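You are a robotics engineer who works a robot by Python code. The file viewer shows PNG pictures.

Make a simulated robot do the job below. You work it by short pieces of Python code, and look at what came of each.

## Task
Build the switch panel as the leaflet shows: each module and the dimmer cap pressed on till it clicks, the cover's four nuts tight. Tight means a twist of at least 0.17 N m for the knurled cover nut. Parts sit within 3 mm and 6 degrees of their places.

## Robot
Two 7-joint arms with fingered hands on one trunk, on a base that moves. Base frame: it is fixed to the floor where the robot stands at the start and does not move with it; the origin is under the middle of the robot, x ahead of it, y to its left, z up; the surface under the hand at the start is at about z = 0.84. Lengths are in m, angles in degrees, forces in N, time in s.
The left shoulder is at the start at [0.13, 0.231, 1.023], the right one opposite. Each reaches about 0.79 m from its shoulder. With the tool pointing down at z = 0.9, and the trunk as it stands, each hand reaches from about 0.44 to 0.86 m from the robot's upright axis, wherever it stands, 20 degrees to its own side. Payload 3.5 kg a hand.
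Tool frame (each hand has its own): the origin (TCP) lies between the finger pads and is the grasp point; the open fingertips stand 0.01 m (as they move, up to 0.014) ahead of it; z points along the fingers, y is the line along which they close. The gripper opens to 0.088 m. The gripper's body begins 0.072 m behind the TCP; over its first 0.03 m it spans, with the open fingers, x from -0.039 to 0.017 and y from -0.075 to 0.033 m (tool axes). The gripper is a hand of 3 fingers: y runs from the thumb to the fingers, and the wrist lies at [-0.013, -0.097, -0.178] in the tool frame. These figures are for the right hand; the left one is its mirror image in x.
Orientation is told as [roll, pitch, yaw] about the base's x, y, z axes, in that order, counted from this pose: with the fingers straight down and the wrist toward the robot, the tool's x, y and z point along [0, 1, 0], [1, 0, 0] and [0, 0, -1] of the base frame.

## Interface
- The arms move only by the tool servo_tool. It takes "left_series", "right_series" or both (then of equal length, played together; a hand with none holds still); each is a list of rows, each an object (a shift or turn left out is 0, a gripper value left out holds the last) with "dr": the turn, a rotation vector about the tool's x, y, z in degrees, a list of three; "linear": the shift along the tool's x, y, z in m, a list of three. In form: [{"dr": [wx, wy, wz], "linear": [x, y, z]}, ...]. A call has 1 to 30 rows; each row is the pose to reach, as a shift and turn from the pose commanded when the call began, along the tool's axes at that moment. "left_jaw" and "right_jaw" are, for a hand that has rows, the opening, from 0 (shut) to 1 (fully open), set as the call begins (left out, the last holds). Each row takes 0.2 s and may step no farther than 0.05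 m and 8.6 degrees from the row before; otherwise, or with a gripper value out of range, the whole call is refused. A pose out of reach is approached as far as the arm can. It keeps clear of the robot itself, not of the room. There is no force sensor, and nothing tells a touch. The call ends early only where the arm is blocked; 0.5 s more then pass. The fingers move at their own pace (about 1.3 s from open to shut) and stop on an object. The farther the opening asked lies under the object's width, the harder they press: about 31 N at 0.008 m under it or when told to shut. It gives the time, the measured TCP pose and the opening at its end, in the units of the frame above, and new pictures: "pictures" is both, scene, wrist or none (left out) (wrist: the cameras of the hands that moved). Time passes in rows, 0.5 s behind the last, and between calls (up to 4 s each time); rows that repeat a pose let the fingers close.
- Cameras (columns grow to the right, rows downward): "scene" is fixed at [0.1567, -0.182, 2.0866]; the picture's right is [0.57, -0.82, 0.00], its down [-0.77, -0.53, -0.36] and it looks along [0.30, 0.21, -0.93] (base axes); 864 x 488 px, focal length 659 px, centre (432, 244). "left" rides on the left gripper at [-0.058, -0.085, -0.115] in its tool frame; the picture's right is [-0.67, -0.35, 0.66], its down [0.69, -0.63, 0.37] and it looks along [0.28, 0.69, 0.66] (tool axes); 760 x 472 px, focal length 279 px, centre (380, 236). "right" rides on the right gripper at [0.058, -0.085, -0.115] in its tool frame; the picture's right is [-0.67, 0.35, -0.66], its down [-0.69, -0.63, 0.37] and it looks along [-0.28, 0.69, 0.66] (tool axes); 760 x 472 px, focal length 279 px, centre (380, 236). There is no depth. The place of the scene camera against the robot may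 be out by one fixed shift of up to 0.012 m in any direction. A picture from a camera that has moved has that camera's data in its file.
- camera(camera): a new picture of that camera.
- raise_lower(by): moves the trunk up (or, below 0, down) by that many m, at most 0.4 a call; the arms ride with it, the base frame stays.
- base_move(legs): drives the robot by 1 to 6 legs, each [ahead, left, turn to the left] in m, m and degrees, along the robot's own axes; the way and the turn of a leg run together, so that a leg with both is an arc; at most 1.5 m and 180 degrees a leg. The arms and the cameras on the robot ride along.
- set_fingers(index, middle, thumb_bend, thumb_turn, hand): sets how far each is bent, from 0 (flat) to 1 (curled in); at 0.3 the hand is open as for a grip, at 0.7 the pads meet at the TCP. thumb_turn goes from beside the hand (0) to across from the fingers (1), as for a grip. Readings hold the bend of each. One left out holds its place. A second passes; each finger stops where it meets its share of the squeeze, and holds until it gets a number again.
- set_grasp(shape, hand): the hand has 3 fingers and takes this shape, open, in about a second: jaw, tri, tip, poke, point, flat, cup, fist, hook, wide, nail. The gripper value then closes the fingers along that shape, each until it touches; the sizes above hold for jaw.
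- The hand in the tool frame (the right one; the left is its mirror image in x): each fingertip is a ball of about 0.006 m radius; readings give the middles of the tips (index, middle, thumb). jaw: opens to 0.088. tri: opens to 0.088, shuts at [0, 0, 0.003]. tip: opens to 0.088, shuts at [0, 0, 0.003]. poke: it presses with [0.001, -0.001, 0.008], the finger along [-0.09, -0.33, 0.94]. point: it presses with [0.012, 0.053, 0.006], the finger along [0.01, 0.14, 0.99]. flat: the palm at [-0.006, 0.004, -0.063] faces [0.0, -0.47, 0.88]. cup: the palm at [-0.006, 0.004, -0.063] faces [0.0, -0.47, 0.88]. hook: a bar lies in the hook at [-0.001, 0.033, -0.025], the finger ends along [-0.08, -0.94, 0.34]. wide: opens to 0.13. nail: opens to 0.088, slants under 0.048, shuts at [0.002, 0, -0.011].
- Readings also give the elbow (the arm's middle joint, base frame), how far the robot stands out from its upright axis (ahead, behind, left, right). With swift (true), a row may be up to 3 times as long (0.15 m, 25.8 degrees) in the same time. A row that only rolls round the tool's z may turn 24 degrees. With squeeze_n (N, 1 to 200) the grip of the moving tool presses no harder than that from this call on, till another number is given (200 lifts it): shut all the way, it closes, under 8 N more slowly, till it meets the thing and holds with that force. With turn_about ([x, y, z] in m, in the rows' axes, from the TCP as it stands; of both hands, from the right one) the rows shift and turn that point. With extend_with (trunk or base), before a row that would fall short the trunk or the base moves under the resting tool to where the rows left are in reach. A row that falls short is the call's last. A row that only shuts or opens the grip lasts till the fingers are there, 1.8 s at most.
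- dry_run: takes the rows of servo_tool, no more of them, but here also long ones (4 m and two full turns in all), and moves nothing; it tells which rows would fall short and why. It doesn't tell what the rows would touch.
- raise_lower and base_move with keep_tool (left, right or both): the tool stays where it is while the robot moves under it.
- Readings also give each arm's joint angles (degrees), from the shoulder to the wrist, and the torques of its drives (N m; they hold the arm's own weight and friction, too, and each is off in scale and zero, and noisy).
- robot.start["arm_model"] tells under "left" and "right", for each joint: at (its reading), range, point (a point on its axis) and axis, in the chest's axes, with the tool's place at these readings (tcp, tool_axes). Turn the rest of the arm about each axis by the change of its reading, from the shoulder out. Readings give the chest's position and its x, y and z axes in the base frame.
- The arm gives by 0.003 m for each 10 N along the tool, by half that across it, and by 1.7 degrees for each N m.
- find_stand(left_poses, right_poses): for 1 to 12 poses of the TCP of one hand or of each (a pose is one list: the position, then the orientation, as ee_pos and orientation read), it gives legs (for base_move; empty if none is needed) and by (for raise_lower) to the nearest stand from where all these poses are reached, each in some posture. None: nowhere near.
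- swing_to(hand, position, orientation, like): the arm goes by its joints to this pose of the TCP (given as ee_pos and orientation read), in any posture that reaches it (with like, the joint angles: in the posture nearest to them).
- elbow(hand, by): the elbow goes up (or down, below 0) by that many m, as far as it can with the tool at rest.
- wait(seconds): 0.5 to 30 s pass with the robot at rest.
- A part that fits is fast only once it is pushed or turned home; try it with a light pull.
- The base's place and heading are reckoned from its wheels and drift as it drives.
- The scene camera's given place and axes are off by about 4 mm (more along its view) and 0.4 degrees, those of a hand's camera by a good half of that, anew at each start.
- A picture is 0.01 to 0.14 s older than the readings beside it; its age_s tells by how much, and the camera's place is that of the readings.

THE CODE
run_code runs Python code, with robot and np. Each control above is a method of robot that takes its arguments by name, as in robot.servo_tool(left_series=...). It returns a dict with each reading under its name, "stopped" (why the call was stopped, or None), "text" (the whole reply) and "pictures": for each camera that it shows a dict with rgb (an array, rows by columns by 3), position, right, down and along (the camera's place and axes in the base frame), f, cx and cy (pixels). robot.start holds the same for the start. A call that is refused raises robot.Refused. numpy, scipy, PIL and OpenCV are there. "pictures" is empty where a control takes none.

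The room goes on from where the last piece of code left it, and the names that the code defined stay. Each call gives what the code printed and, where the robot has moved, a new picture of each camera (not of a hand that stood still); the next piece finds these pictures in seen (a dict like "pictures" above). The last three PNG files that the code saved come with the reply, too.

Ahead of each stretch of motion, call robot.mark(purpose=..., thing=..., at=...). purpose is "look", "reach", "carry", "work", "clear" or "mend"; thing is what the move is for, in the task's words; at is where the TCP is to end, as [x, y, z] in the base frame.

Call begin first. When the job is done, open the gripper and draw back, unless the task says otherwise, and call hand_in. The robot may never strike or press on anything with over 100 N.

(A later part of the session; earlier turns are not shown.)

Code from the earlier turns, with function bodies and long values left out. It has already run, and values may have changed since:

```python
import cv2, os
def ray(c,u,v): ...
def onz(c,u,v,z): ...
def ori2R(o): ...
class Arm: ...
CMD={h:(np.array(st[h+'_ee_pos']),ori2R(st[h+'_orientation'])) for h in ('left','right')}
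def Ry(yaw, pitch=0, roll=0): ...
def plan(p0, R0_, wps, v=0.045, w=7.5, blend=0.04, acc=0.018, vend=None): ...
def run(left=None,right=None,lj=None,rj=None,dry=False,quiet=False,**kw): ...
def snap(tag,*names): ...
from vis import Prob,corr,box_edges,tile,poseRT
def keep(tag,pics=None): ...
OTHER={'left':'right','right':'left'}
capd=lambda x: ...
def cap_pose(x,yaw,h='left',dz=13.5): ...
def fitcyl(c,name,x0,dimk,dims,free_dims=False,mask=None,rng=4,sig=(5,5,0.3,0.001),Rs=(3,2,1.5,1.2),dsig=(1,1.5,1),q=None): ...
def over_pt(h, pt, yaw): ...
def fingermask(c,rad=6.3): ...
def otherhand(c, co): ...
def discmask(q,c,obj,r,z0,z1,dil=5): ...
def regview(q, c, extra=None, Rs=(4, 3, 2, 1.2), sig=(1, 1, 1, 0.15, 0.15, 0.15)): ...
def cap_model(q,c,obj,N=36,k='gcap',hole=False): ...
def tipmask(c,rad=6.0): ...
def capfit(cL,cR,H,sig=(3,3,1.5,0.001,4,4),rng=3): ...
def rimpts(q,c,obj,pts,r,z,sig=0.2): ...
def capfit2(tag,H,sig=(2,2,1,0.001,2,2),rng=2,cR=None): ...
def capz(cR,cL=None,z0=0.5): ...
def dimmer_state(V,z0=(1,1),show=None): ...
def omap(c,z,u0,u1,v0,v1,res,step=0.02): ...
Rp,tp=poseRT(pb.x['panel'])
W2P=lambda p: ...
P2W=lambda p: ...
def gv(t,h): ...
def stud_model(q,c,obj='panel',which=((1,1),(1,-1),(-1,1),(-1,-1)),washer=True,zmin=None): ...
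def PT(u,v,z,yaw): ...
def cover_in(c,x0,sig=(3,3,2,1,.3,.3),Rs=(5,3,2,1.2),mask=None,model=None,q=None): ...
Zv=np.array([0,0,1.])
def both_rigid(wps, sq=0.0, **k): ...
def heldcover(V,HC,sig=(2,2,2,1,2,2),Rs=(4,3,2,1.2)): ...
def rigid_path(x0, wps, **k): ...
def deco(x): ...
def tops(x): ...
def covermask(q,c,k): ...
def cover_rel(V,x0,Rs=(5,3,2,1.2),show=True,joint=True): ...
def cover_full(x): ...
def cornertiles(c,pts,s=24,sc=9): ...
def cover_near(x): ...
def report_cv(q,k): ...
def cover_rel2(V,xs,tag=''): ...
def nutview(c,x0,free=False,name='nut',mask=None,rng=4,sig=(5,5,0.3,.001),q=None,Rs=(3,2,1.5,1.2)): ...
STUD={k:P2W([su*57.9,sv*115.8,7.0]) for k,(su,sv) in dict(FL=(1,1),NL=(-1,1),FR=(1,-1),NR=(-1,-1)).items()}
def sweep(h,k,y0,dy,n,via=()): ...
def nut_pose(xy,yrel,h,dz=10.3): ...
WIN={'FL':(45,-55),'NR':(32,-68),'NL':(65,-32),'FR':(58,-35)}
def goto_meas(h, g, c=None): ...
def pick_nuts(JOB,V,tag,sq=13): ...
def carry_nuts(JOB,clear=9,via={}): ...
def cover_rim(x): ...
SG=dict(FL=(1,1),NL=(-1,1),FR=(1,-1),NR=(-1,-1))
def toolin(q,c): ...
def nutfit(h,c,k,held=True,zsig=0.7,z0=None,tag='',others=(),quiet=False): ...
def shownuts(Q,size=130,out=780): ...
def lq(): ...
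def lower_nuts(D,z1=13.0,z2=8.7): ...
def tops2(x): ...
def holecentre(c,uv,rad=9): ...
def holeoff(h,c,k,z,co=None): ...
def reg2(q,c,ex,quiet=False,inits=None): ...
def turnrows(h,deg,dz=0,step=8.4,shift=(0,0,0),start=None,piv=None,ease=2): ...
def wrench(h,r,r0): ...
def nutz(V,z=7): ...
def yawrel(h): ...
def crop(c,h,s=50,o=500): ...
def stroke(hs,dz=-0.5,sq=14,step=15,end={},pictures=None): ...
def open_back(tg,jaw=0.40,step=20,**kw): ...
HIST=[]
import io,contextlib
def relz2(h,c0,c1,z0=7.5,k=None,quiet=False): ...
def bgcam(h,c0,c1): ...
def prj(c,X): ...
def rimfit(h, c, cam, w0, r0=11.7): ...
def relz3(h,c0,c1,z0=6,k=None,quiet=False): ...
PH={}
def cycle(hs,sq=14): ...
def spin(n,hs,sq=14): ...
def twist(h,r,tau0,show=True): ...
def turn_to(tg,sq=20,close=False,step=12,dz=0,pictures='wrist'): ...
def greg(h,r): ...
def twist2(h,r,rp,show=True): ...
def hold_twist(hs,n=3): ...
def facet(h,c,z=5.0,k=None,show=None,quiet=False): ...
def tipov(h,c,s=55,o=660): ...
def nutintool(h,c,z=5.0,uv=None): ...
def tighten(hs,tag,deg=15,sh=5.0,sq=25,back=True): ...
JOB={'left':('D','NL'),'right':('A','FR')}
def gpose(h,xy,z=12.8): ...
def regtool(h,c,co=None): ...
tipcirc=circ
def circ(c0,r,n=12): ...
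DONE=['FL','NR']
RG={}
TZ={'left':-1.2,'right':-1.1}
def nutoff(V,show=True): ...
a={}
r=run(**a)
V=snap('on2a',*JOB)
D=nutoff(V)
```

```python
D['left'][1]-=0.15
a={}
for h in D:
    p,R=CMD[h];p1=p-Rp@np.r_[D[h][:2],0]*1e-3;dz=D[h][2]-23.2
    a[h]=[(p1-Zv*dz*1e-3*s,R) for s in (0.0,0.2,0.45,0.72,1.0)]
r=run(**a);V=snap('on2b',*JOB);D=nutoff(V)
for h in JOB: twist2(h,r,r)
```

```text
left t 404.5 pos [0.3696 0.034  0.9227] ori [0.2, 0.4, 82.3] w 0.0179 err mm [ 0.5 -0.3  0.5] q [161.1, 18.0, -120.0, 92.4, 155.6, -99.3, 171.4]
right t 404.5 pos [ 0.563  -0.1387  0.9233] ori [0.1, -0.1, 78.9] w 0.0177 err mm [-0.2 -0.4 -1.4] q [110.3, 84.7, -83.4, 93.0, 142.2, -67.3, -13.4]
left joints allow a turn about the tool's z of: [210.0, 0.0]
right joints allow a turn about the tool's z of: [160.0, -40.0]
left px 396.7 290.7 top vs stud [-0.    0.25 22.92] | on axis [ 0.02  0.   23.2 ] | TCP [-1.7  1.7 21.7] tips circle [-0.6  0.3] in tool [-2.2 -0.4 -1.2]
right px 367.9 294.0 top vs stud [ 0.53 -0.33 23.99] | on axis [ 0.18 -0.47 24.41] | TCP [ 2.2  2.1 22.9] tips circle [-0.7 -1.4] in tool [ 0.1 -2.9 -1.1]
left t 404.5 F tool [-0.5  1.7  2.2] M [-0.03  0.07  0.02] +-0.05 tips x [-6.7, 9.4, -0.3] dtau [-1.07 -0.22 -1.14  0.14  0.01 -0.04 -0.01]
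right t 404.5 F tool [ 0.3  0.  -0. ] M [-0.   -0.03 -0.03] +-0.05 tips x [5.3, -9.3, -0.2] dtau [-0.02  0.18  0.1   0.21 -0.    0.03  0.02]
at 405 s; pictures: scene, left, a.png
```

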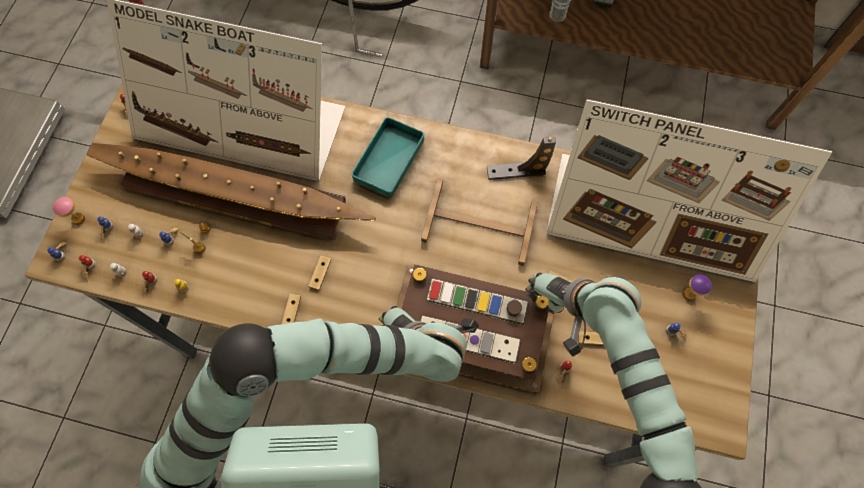

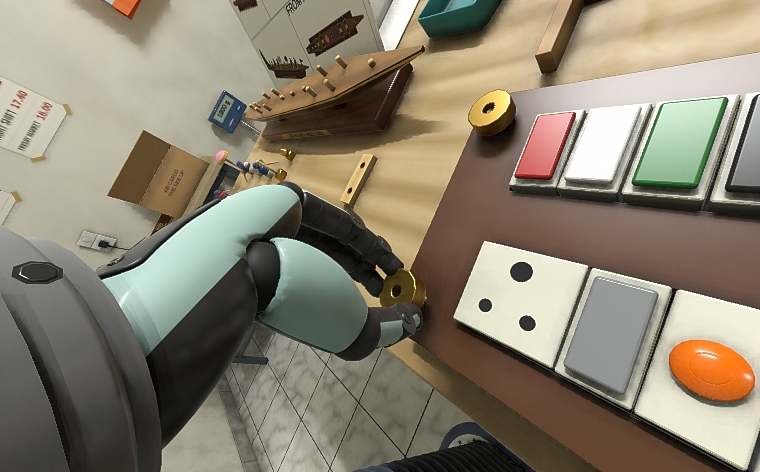

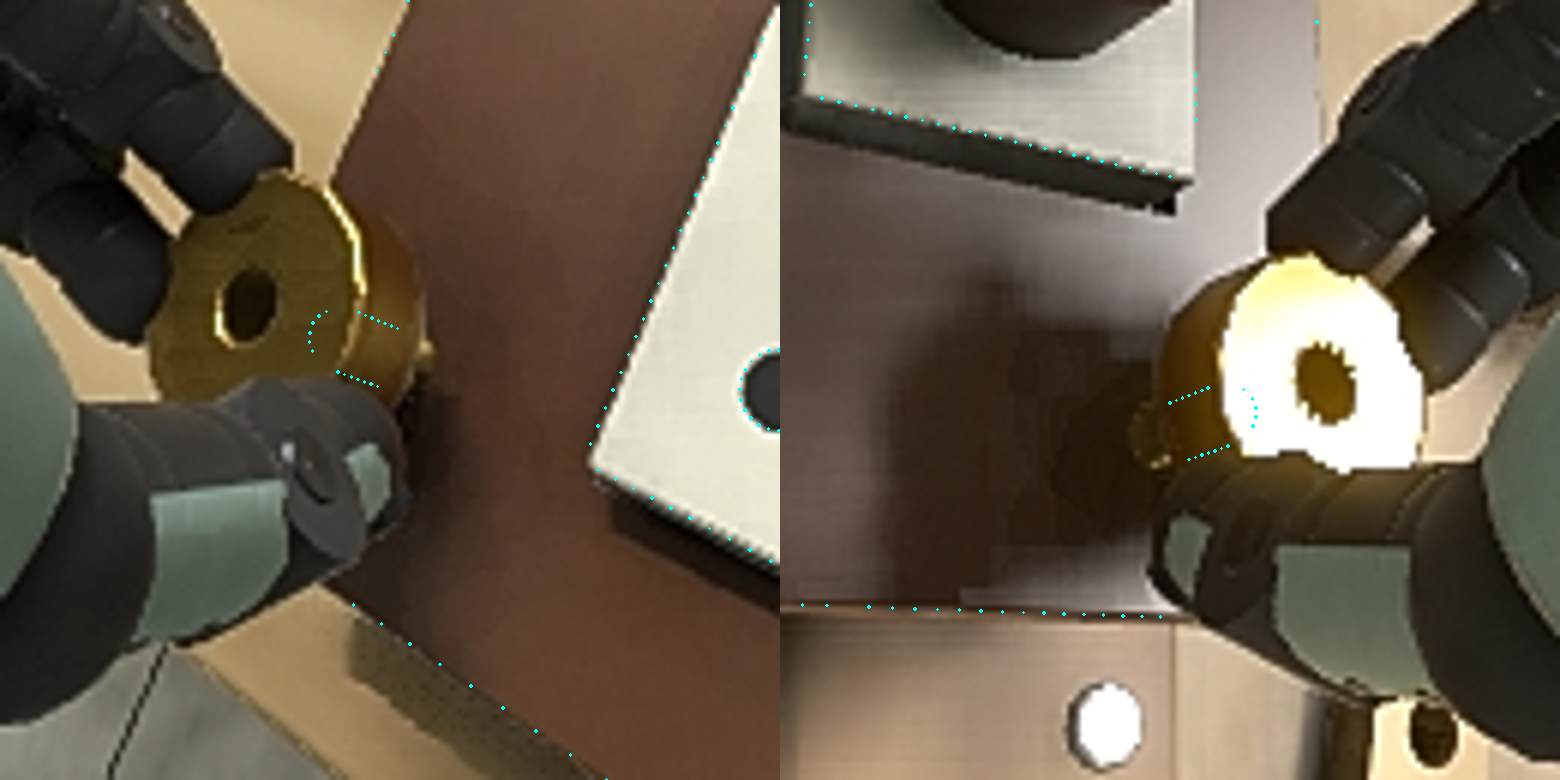

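```python
a={}
for h,z,sh in (('left',23.1,(0,-0.15)),('right',24.2,(-0.3,0.1))):
    p,R=CMD[h];p1=p+Rp@np.r_[sh,0]*1e-3;dz=z-18.3
    a[h]=[(p1-Zv*dz*1e-3*s,R) for s in (0.2,0.45,0.7,0.88,1.0)]
r=run(**a);V=snap('on2c',*JOB);D=nutoff(V)
for h in JOB: twist2(h,r,r)
```

```text
left t 405.7 pos [0.3696 0.0341 0.919 ] ori [0.1, 0.3, 82.3] w 0.0181 err mm [ 0.4 -0.1  1.6] q [160.7, 17.7, -120.1, 92.6, 155.0, -98.6, 171.6]
right t 405.7 pos [ 0.564  -0.1387  0.9183] ori [0.1, -0.1, 78.7] w 0.0179 err mm [ 1.1 -0.4 -0.5] q [109.6, 84.8, -83.3, 93.4, 141.6, -66.4, -13.7]
left joints allow a turn about the tool's z of: [210.0, 0.0]
right joints allow a turn about the tool's z of: [160.0, -40.0]
left px 397.4 290.6 top vs stud [ 0.28 -0.37 18.79] | on axis [ 0.25  0.02 18.33] | TCP [-1.7  1.5 17.6] tips circle [-1.1  0.4] in tool [-2.6 -0.7 -1.2]
right px 368.3 293.4 top vs stud [ 0.12  0.23 18.65] | on axis [-0.06  0.16 18.87] | TCP [ 1.5  2.3 17.6] tips circle [-1.7 -1. ] in tool [ 0.1 -2.5 -1.1]
left t 405.7 F tool [0.6 3.7 6.4] M [-0.03  0.09  0.02] +-0.05 tips x [-6.7, 8.9, -1.7] dtau [-3.22 -0.97 -2.07  1.28  0.29 -0.08 -0.07]
right t 405.7 F tool [-0.3 -0.9  1.3] M [-0.    0.02  0.02] +-0.05 tips x [5.2, -8.8, -0.2] dtau [-1.04 -0.03 -0.46 -0.14 -0.15 -0.28 -0.03]
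at 406 s; pictures: scene, right, left, a.png
```

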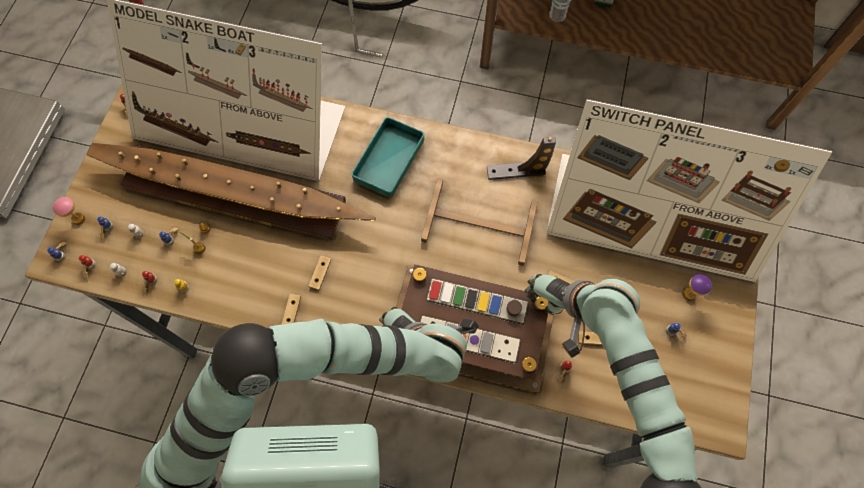

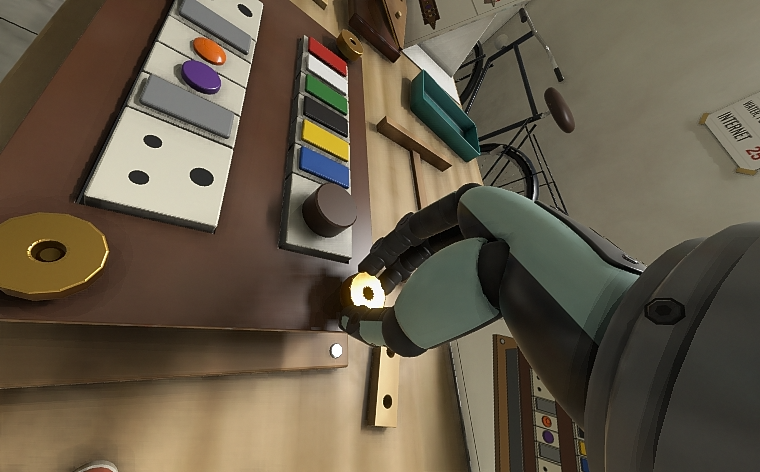

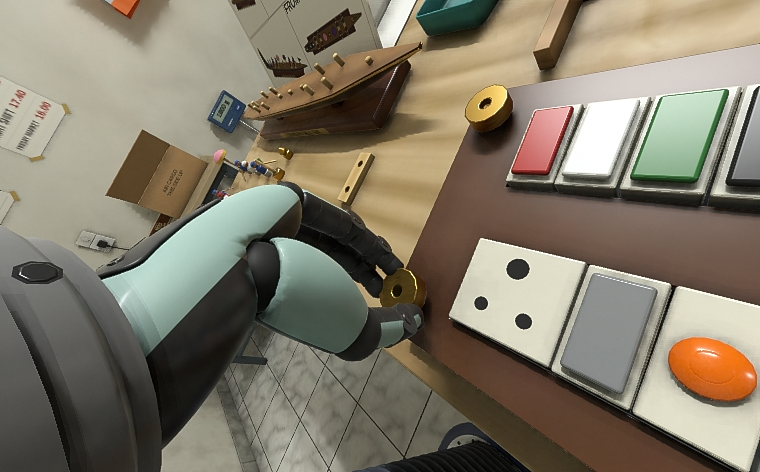

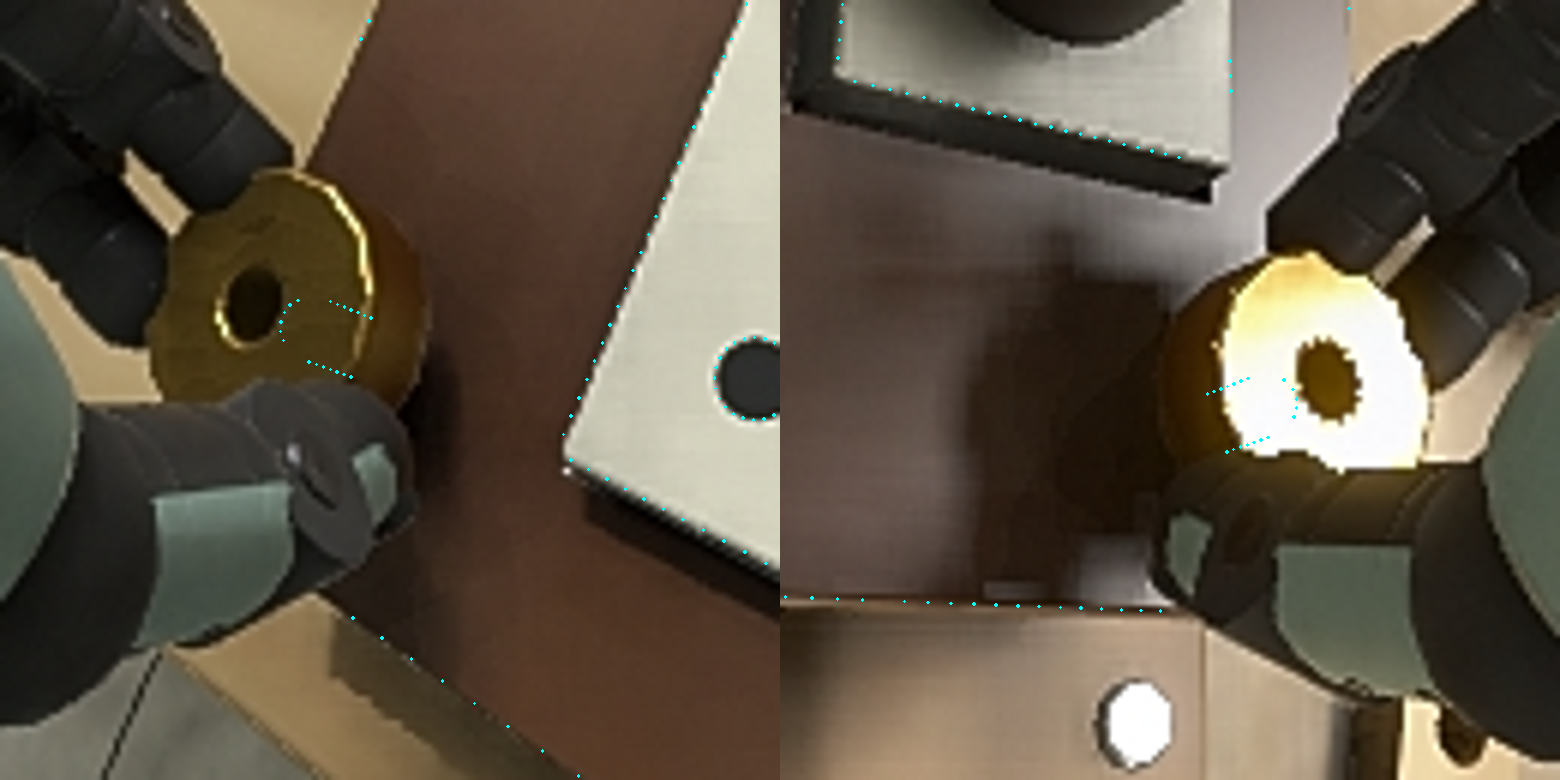

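```python
START={h:CMD[h][0].copy() for h in JOB}
START['left']=START['left']-CMD['left'][1][:,0]*0.0012+Zv*0.0006-CMD['left'][1][:,1]*0.0003;START['right']=START['right']-Zv*0.0002-CMD['right'][1][:,1]*0.0005
a={'left':turnrows('left',WIN['NL'][1]-yawrel('left'),dz=-0.2,piv=np.array([-0.0008,0,0])),'right':turnrows('right',WIN['FR'][1]-yawrel('right'),dz=-1.3,piv=np.array([-0.0014,-0.0012,0]))}
rr=run(**a,dry=True)
if 'every row' in rr['text']:
    robot.mark(purpose='work',thing='cover nut',at=a['right'][-1][0].tolist())
    r=run(**a);V=snap('turn2',*JOB);D=nutoff(V)
    for h in JOB: twist2(h,r,r)
```

```text
13 rows; every row is in reach
left fingertips at the last pose, as now bent (base frame): [[0.384, 0.027, 0.914], [0.384, 0.042, 0.915], [0.356, 0.037, 0.915]]
right fingertips at the last pose, as now bent (base frame): [[0.581, -0.138, 0.913], [0.576, -0.151, 0.913], [0.549, -0.135, 0.914]]
left t 408.7 pos [0.3706 0.0356 0.9177] ori [0.2, -0.2, -10.9] w 0.018 err mm [0.5 0.8 0.5] q [136.7, 51.2, -94.7, 121.2, 95.5, -67.4, 95.6]
right t 408.7 pos [ 0.565  -0.1401  0.9186] ori [0.1, -0.2, -14.2] w 0.0169 err mm [-0.6 -1.4  1.1] q [132.4, 75.2, -105.6, 109.7, 103.3, -94.9, 125.8]
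left joints allow a turn about the tool's z of: [110.0, -100.0]
right joints allow a turn about the tool's z of: [70.0, -140.0]
left px 395.2 290.5 top vs stud [-0.39 -0.2  19.11] | on axis [ 0.01 -0.18 18.66] | TCP [ 0.1  1.3 17.9] tips circle [0.4 0.5] in tool [-1.5  0.3 -1.2]
right px 368.2 294.1 top vs stud [ 0.38 -0.47 16.95] | on axis [ 0.2   0.07 17.58] | TCP [ 2.7 -2.1 15.9] tips circle [-1.9 -1.4] in tool [-0.  -2.9 -1.1]
left t 408.7 F tool [-0.1 -1.8  4.5] M [-0.05 -0.07 -0.03] +-0.05 tips x [-5.3, 8.9, 0.4] dtau [-2.12 -0.13 -1.48  1.74  0.45  0.09 -0.04]
right t 408.7 F tool [1.  1.2 2.4] M [-0.02 -0.04  0.01] +-0.05 tips x [4.6, -9.0, -0.2] dtau [-0.89 -0.46 -0.64  0.15 -0.08  0.08  0.01]
at 409 s; pictures: scene, right, left, a.png
```

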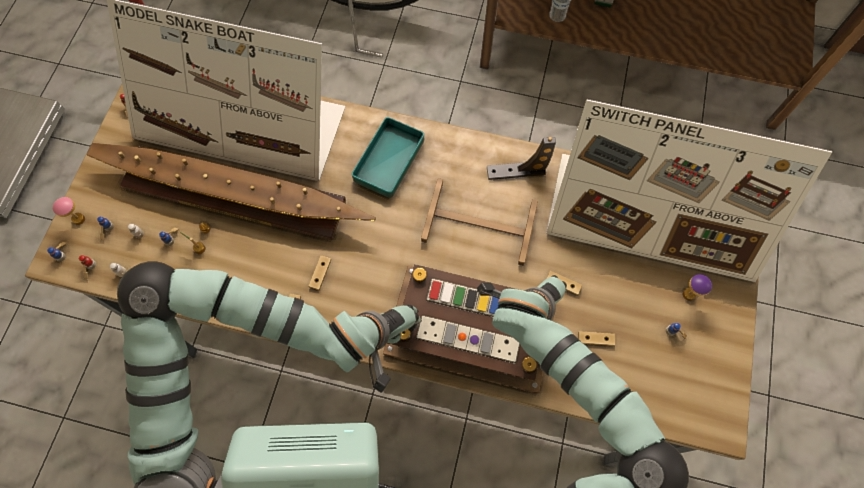

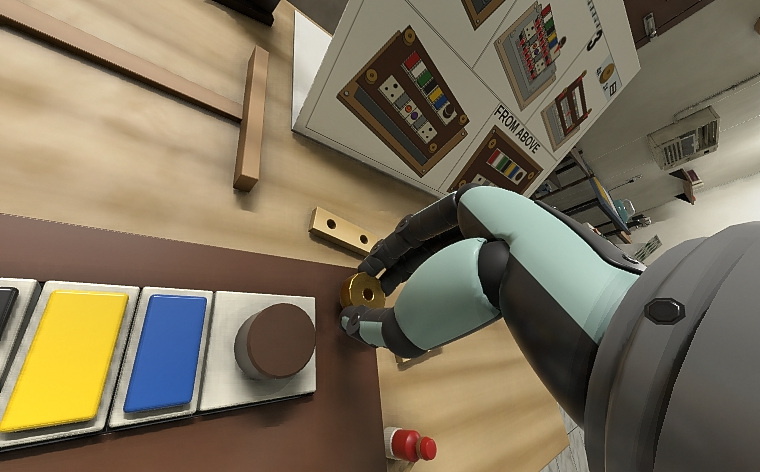

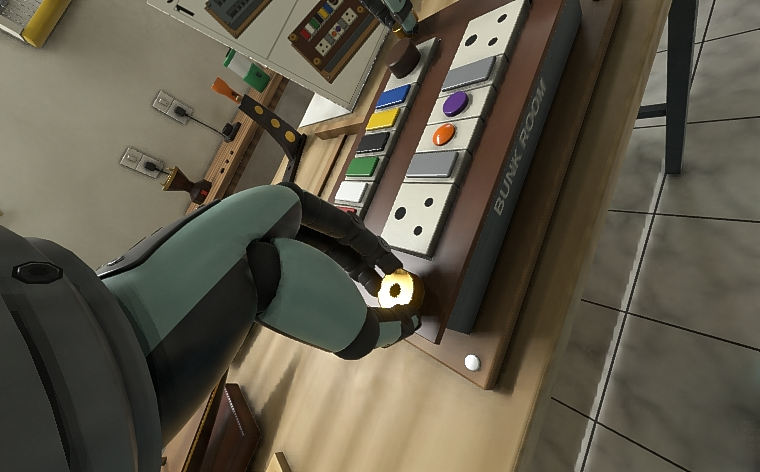

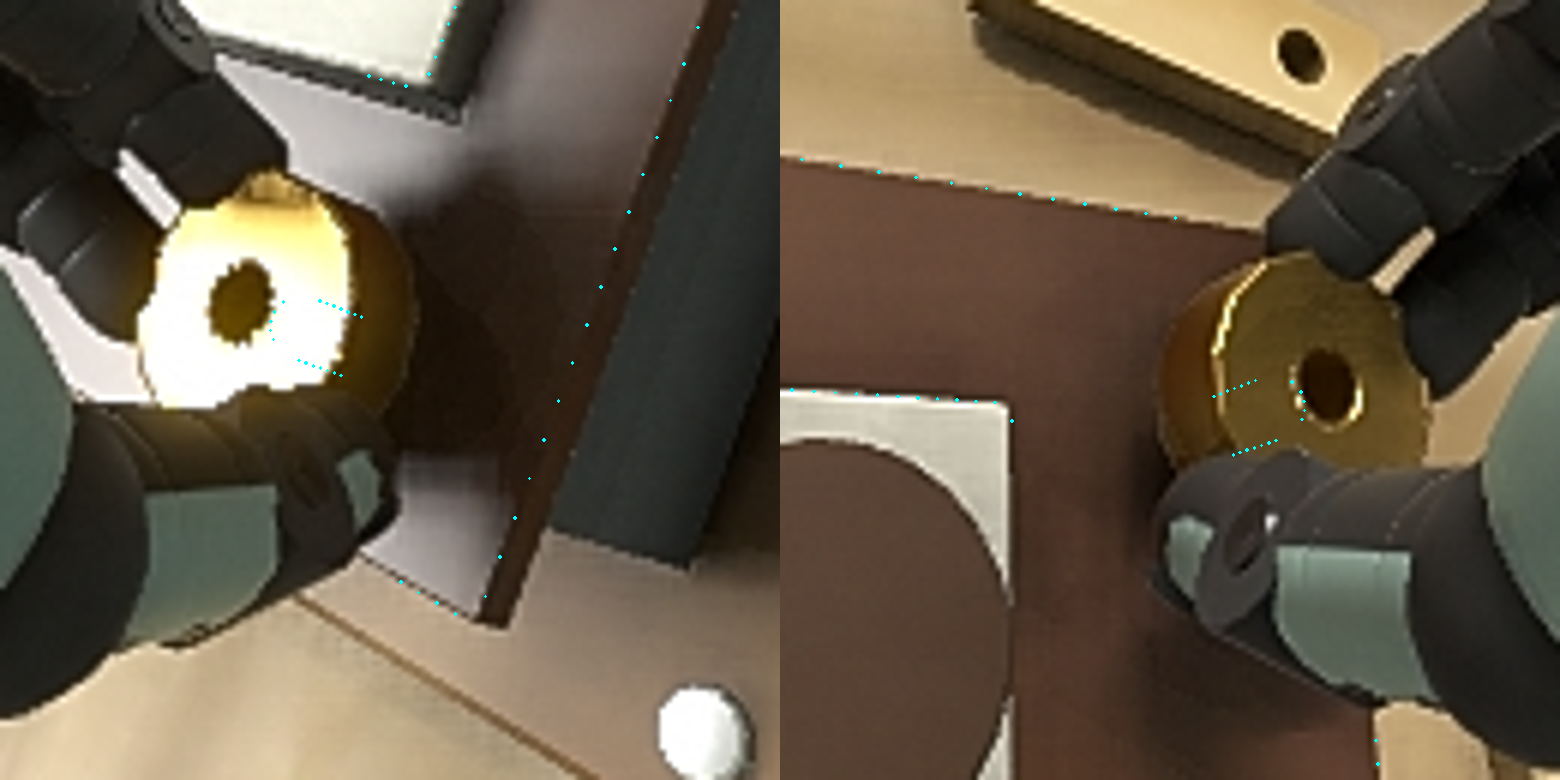

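```python
PIV={'left':np.array([0.0003,0,0]),'right':np.array([-0.001,-0.0005,0])}
rr=open_back(START,dry=True)
if 'every row' in rr['text']:
    rb=open_back(START,pictures='wrist');V=keep('c1',rb['pictures']);D=nutoff(V)
    for h in JOB: print(h,rb[h+'_joint angles'],((np.array(rb[h+'_ee_pos'])-START[h])*1e3).round(1));facet(h,V[h],8.7)
```

```text
8 rows; every row is in reach
left fingertips at the last pose, as now bent (base frame): [[0.378, 0.049, 0.915], [0.364, 0.049, 0.915], [0.368, 0.021, 0.916]]
right fingertips at the last pose, as now bent (base frame): [[0.561, -0.125, 0.914], [0.574, -0.129, 0.914], [0.56, -0.156, 0.915]]
left joints allow a turn about the tool's z of: [210.0, 0.0]
right joints allow a turn about the tool's z of: [160.0, -40.0]
right px 369.2 293.1 top vs stud [ 0.67  0.44 17.76] | on axis [-0.06  0.14 18.64] | TCP [ 1.4  2.3 16.7] tips circle [-4.4 -0.1] in tool [-0.3 -1.9 -1.1]
left px 395.5 292.4 top vs stud [ 0.25 -0.49 18.56] | on axis [ 0.2   0.02 17.98] | TCP [-0.4  0.7 17.4] tips circle [0.8 0.2] in tool [-1.1 -0.7 -1.2]
left [161.8, 17.2, -120.8, 92.1, 155.8, -98.5, 170.7] [0.5 0.8 0.6]
left c1 hand yaw 82.0 facet phase 17.6 (in hand 12.8) amp 0.11 r 12.48 used 240
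right [109.5, 85.1, -82.7, 93.6, 141.8, -66.9, -13.7] [-0.1 -0.5 -1.4]
right c1 hand yaw 79.1 facet phase 23.8 (in hand 21.8) amp 0.10 r 11.60 used 233
at 412 s; pictures: scene, right, left, a.png
```

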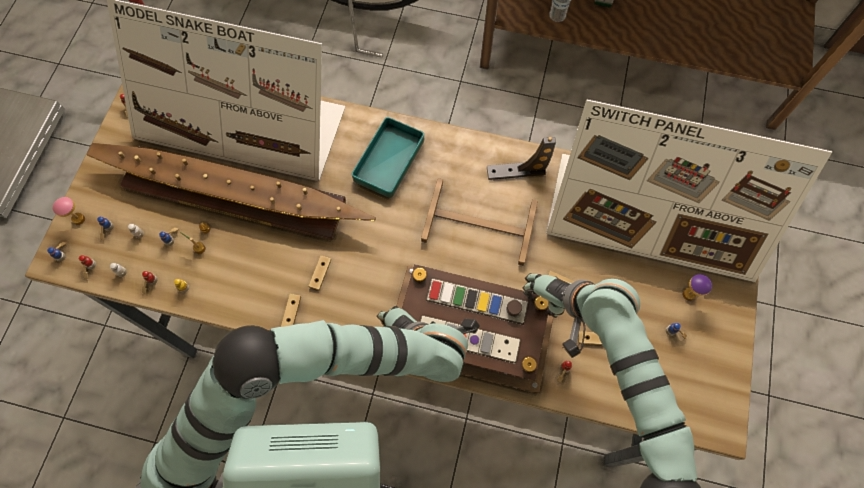

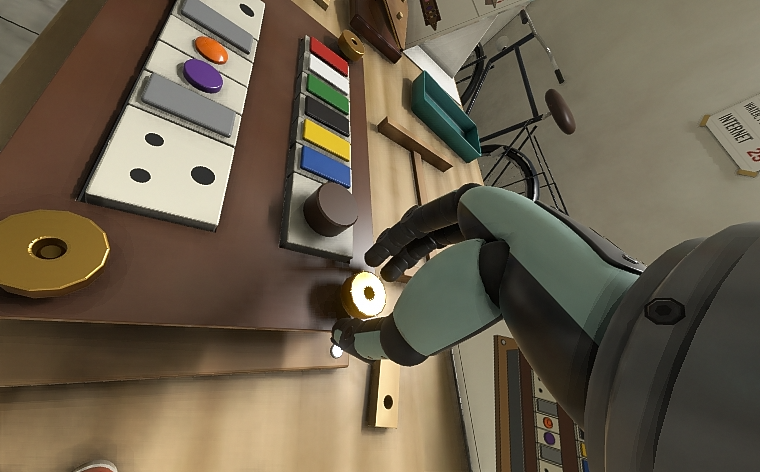

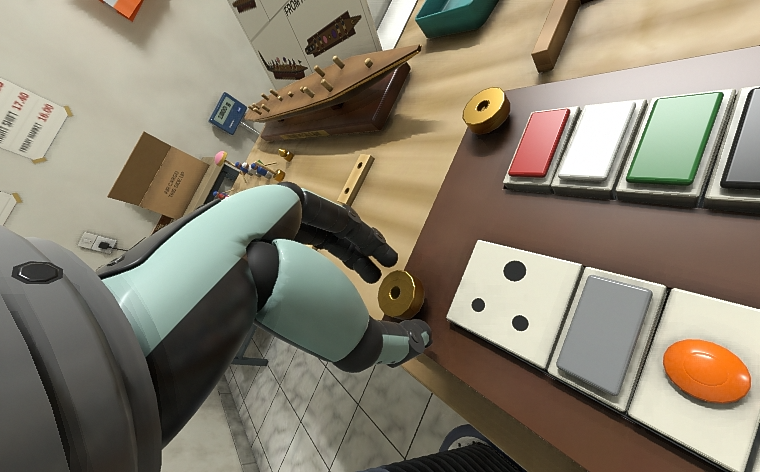

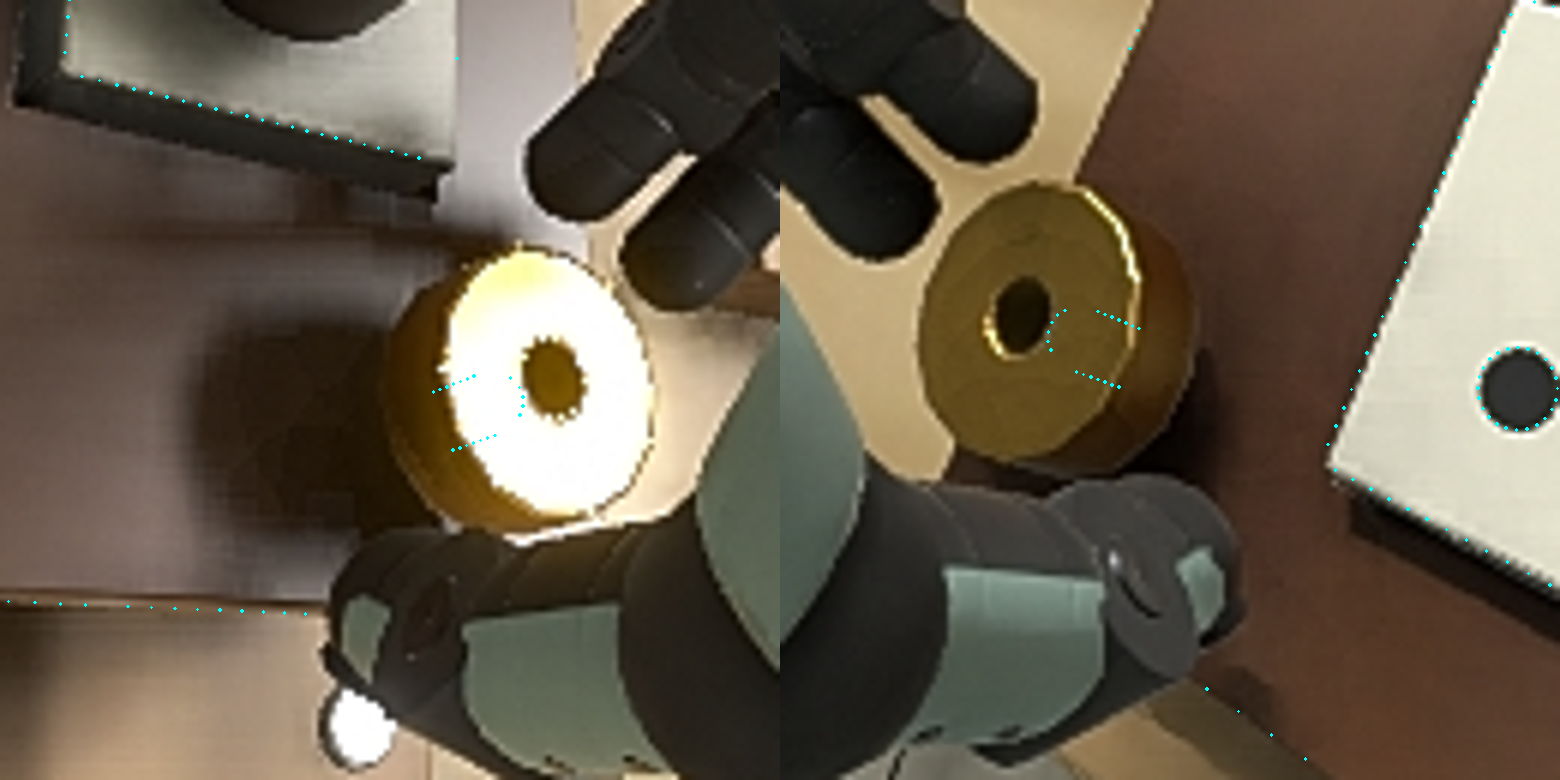

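```python
REF={h:V[h] for h in JOB};ZN={'left':8.6,'right':8.8};LOWER={'left':0.27,'right':0.23};CNT=[101];keep('b101',rb['pictures'])
START['left']=START['left']-Zv*0.0003
def cycle(hs,sq=14):
    CNT[0]+=1;i=CNT[0]
    with contextlib.redirect_stdout(io.StringIO()) as f_:
        r=stroke(hs,sq=sq,step=16)
        for h in hs: START[h]=START[h]-Zv*LOWER[h]*1e-3
        if r['stopped'] is None: rb=open_back({h:START[h] for h in hs},pictures='wrist')
    txt=[l for l in f_.getvalue().split('\n') if l and 'joints allow' not in l]
    if txt: print(txt)
    V=keep('b%d'%i,rb['pictures']);out={}
    for h in hs:
        dz=relz3(h,REF[h],V[h],ZN[h],quiet=True);ZN[h]+=dz;REF[h]=V[h];out[h]=dz;HIST.append((i,h,r,dz));w=twist2(h,r,r,False)
        print(i,h,'t',rb['t'],'dz %.2f z %.2f ph %.1f'%(dz,ZN[h],PH[h]),'F',(ori2R(r[h+'_orientation']).T@w[:3]).round(1),'Mz %.2f'%w[5],'tips x',[round(t[0]*1e3,1) for t in r[h+'_fingertips']],'err',((np.array(rb[h+'_ee_pos'])-START[h])*1e3).round(1),'px',np.round(holecentre(V[h],(369,292) if h=='right' else (395,292))[:2],1))
    return out,r,bool(txt)
def spin(n,hs,sq=14):
    prev={h:-0.25 for h in hs}
    for _ in range(n):
        o,r,bad=cycle(hs,sq)
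        if bad or r['stopped'] or any(o[h]+prev[h]>-0.22 or r[h+'_fingertips'][2][0]<-0.0028 for h in hs): print('stop');break
        prev=o
    tile([crop(REF[h],h) for h in hs]).save('a.png')
spin(4,['left','right'])
```

```text
102 left t 417.4 dz -0.27 z 8.33 ph 8.3 F [-2.1 -0.8  1.4] Mz -0.04 tips x [-5.6, 9.9, 0.3] err [1.1 0.2 0.1] px [394.4 291.9]
102 right t 417.4 dz -0.27 z 8.53 ph 8.3 F [ 2.4  1.8 -1.2] Mz -0.08 tips x [5.1, -9.3, -1.0] err [ 0.8 -0.9 -0.9] px [368.5 292.4]
103 left t 423.6 dz -0.24 z 8.09 ph 14.6 F [-1.6 -0.4  1.4] Mz -0.03 tips x [-3.7, 9.3, -0.3] err [0.9 2.  1.3] px [395.8 293.1]
103 right t 423.6 dz -0.33 z 8.20 ph 14.4 F [ 1.8  1.1 -0.3] Mz -0.02 tips x [6.2, -9.7, -1.3] err [ 0.8 -0.3 -1.1] px [368.9 292.2]
104 left t 429.3 dz -0.25 z 7.83 ph 9.7 F [-2.5 -2.6  0.9] Mz -0.01 tips x [-4.0, 10.5, 0.3] err [1.  2.2 0.7] px [394.9 293.2]
104 right t 429.3 dz -0.24 z 7.96 ph 8.6 F [ 3.7  0.9 -0.3] Mz 0.03 tips x [5.8, -9.9, -2.4] err [ 0.1 -0.4 -1.6] px [368.6 292.8]
105 left t 435.1 dz -0.23 z 7.60 ph 16.5 F [-2.  -1.9 -0.2] Mz -0.02 tips x [-6.2, 9.8, 0.7] err [ 1.2  1.7 -0.3] px [394.5 292.3]
105 right t 435.1 dz -0.25 z 7.71 ph 24.8 F [-1.8 -0.9 -0.8] Mz -0.11 tips x [5.2, -9.2, -0.2] err [ 0.5  0.3 -1.2] px [368.3 292.4]
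at 435 s; pictures: scene, a.png
```

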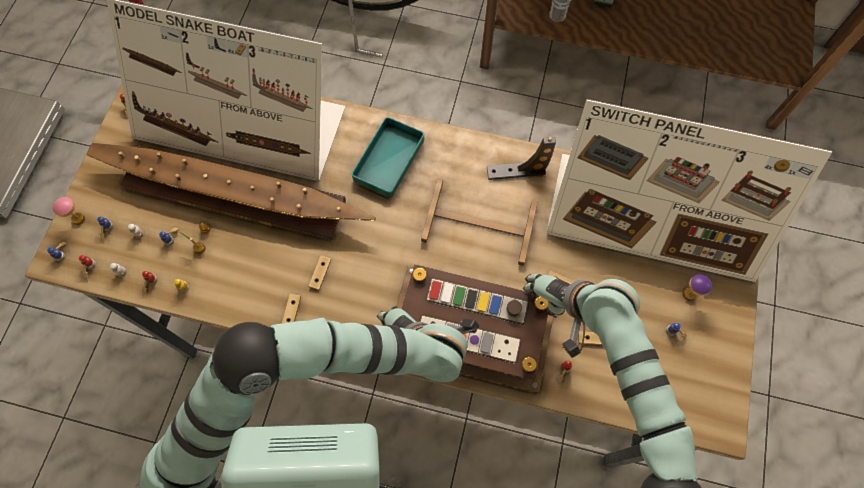

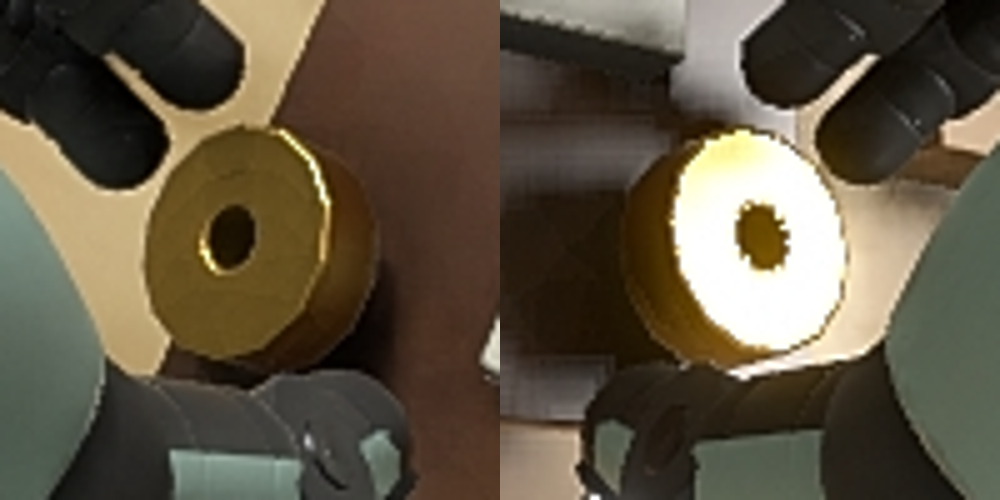

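```python
START['right']=START['right']+CMD['right'][1][:,0]*0.0007;PIV['right']=np.array([-0.0016,-0.0005,0]);LOWER={'left':0.25,'right':0.26}
spin(6,['left','right'])
D=nutoff(REF)
```

```text
106 left t 441.2 dz -0.29 z 7.31 ph 16.6 F [-2.2 -0.3  1.9] Mz -0.05 tips x [-6.3, 9.9, -0.2] err [ 0.1  1.8 -0.3] px [395.8 292.6]
106 right t 441.2 dz -0.34 z 7.38 ph 12.5 F [-0.1  0.7 -0.8] Mz -0.08 tips x [4.1, -9.5, -0.9] err [ 0.4 -0.2 -1.1] px [368.9 293.5]
107 left t 447.0 dz -0.25 z 7.07 ph 9.3 F [-3.8 -3.3  1.1] Mz -0.08 tips x [-4.3, 8.5, 0.4] err [ 1.   0.9 -0.4] px [394.7 292. ]
107 right t 447.0 dz -0.30 z 7.08 ph 10.3 F [-0.7 -1.7 -0.6] Mz -0.11 tips x [5.0, -9.3, 0.9] err [ 1.6 -1.  -2.4] px [369.2 292.6]
108 left t 453.2 dz -0.22 z 6.84 ph 14.9 F [-2.1 -2.1  1.6] Mz -0.03 tips x [-6.3, 9.2, -0.1] err [-0.   1.1  0.4] px [396.  291.1]
108 right t 453.2 dz -0.31 z 6.77 ph 13.5 F [-0.8 -2.5 -0.5] Mz -0.07 tips x [4.5, -9.8, -0.2] err [ 0.4 -1.1 -1.3] px [370.2 293.4]
109 left t 459.1 dz -0.26 z 6.58 ph 15.6 F [-3.2 -1.3 -1.5] Mz -0.08 tips x [-5.8, 9.0, 1.3] err [ 0.6 -0.1 -0.9] px [395.  290.8]
109 right t 459.1 dz -0.23 z 6.54 ph 7.6 F [-0.   1.8 -0.2] Mz -0.01 tips x [6.0, -8.6, 0.3] err [ 0.9 -0.1 -1.4] px [369.5 294.6]
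110 left t 464.9 dz -0.24 z 6.34 ph 11.2 F [-1.9  1.7  0.5] Mz -0.10 tips x [-3.6, 10.4, 0.1] err [ 2.4  1.  -0.4] px [393.9 292. ]
110 right t 464.9 dz -0.21 z 6.33 ph 10.8 F [ 0.1 -1.5 -1.3] Mz -0.01 tips x [5.0, -9.1, -0.1] err [ 0.9 -0.4 -2.5] px [370.2 292.8]
111 left t 470.9 dz -0.27 z 6.07 ph 12.7 F [-3.1 -1.9 -0.4] Mz -0.07 tips x [-4.1, 10.6, 1.1] err [ 0.1  0.7 -0.4] px [393.7 291.9]
111 right t 470.9 dz -0.27 z 6.06 ph 8.1 F [ 1.5  3.  -2.3] Mz 0.01 tips x [5.7, -8.8, -1.0] err [ 1.3 -0.6 -2.9] px [370.1 292.4]
left px 393.7 291.9 top vs stud [ 0.15  0.55 15.07] | on axis [ 0.2   0.02 15.66] | TCP [-0.3  0.4 13.9] tips circle [1.7 0.2] in tool [-0.4  0.3 -1.2]
right px 370.1 292.4 top vs stud [ 1.42  0.76 14.39] | on axis [-0.06  0.16 16.17] | TCP [ 1.5  2.1 13.3] tips circle [-3.7 -0.6] in tool [-0.6 -1.2 -1.1]
at 471 s; pictures: scene, a.png
```

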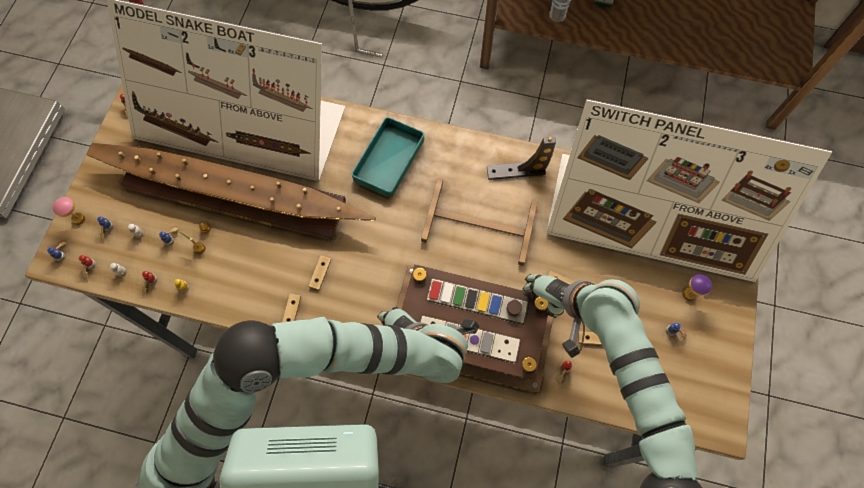

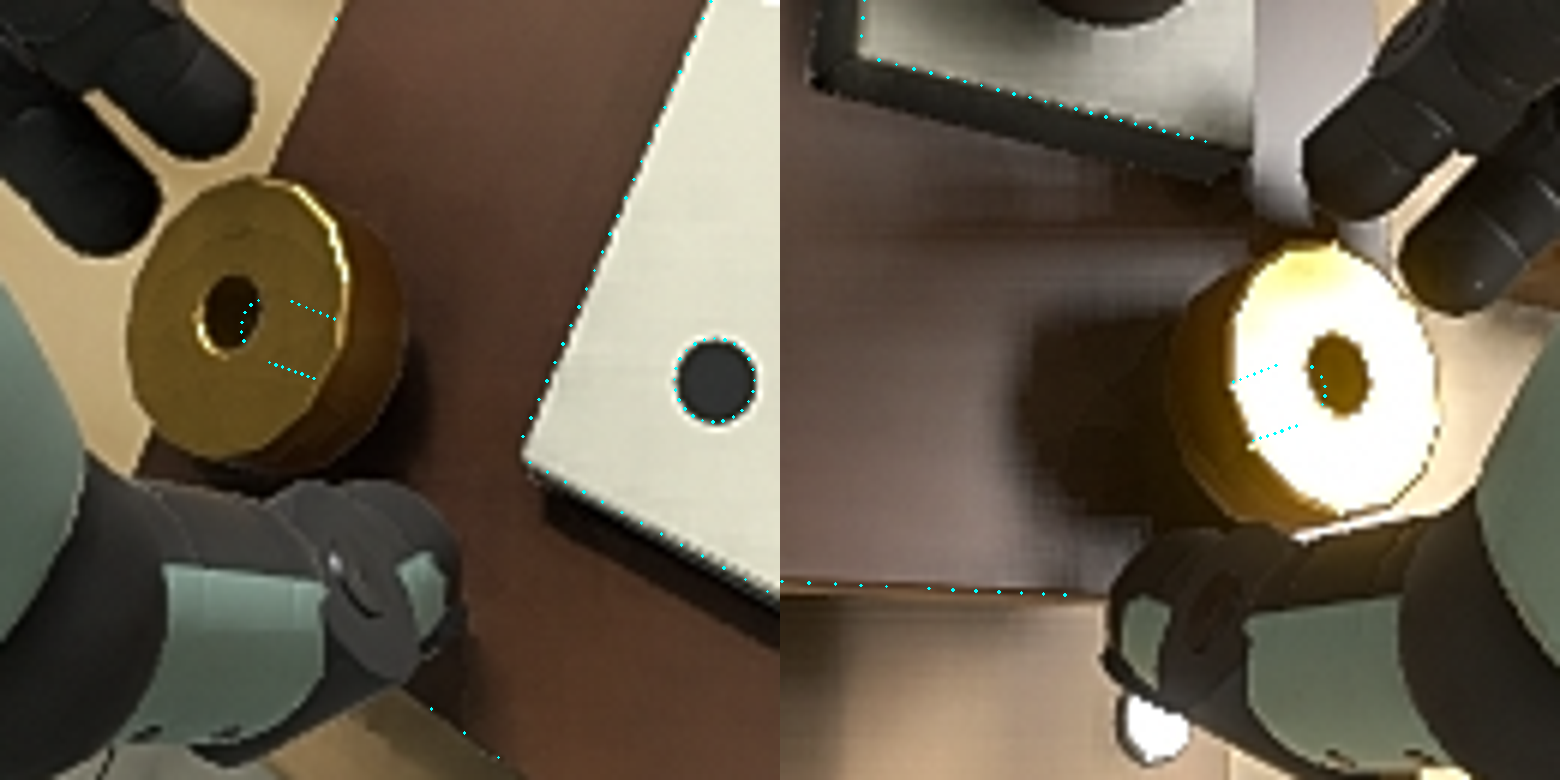

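```python
LOWER={'left':0.2,'right':0.1}
spin(4,['left','right'])
D=nutoff(REF)
```

```text
112 left t 477.2 dz -0.27 z 5.80 ph 14.3 F [-3.2 -1.4  1.8] Mz -0.06 tips x [-5.6, 10.3, 0.0] err [-0.5  0.3  0.2] px [394.4 291.3]
112 right t 477.2 dz -0.28 z 5.77 ph 16.4 F [ 1.6  2.  -2.4] Mz 0.00 tips x [5.7, -9.5, -1.1] err [ 1.2  0.8 -1.5] px [368.2 293.9]
113 left t 483.4 dz -0.19 z 5.61 ph 11.5 F [-3.3 -1.9 -1.7] Mz -0.09 tips x [-5.4, 10.2, -1.6] err [0.5 0.5 0.8] px [395.2 291.6]
113 right t 483.4 dz -0.35 z 5.43 ph 15.2 F [ 0.4  2.5 -2.3] Mz -0.05 tips x [4.9, -9.2, -0.8] err [ 1.3 -1.5 -1.3] px [368.9 292.5]
114 left t 489.6 dz -0.28 z 5.33 ph 14.6 F [-3.3 -1.2  1.2] Mz -0.07 tips x [-5.4, 10.5, 0.3] err [ 0.7  0.3 -0.8] px [394.9 291.6]
114 right t 489.6 dz -0.30 z 5.13 ph 11.9 F [ 1.1  2.6 -2.1] Mz -0.09 tips x [5.1, -10.5, -2.5] err [-0.5 -0.4 -1.9] px [369.7 292.9]
115 left t 495.3 dz -0.27 z 5.06 ph 11.2 F [-0.7 -0.3  1.6] Mz -0.04 tips x [-4.7, 10.2, 0.0] err [ 1.3  1.5 -0.5] px [393.6 292.8]
115 right t 495.3 dz -0.21 z 4.91 ph 10.8 F [ 1.3  0.6 -1.3] Mz -0.04 tips x [5.2, -9.3, -0.6] err [ 2.1 -0.9 -2.1] px [369.  292.9]
left px 393.6 292.8 top vs stud [ 0.18  0.65 13.76] | on axis [ 0.25  0.03 14.46] | TCP [ 0.2  0.7 12.6] tips circle [2.2 0.8] in tool [-0.  -0.  -1.2]
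right px 369.0 292.9 top vs stud [ 1.32  0.78 13.91] | on axis [-0.08  0.2  15.62] | TCP [ 2.1  2.5 12.8] tips circle [-3.5  0.3] in tool [-0.2 -1.9 -1.1]
at 495 s; pictures: scene, a.png
```

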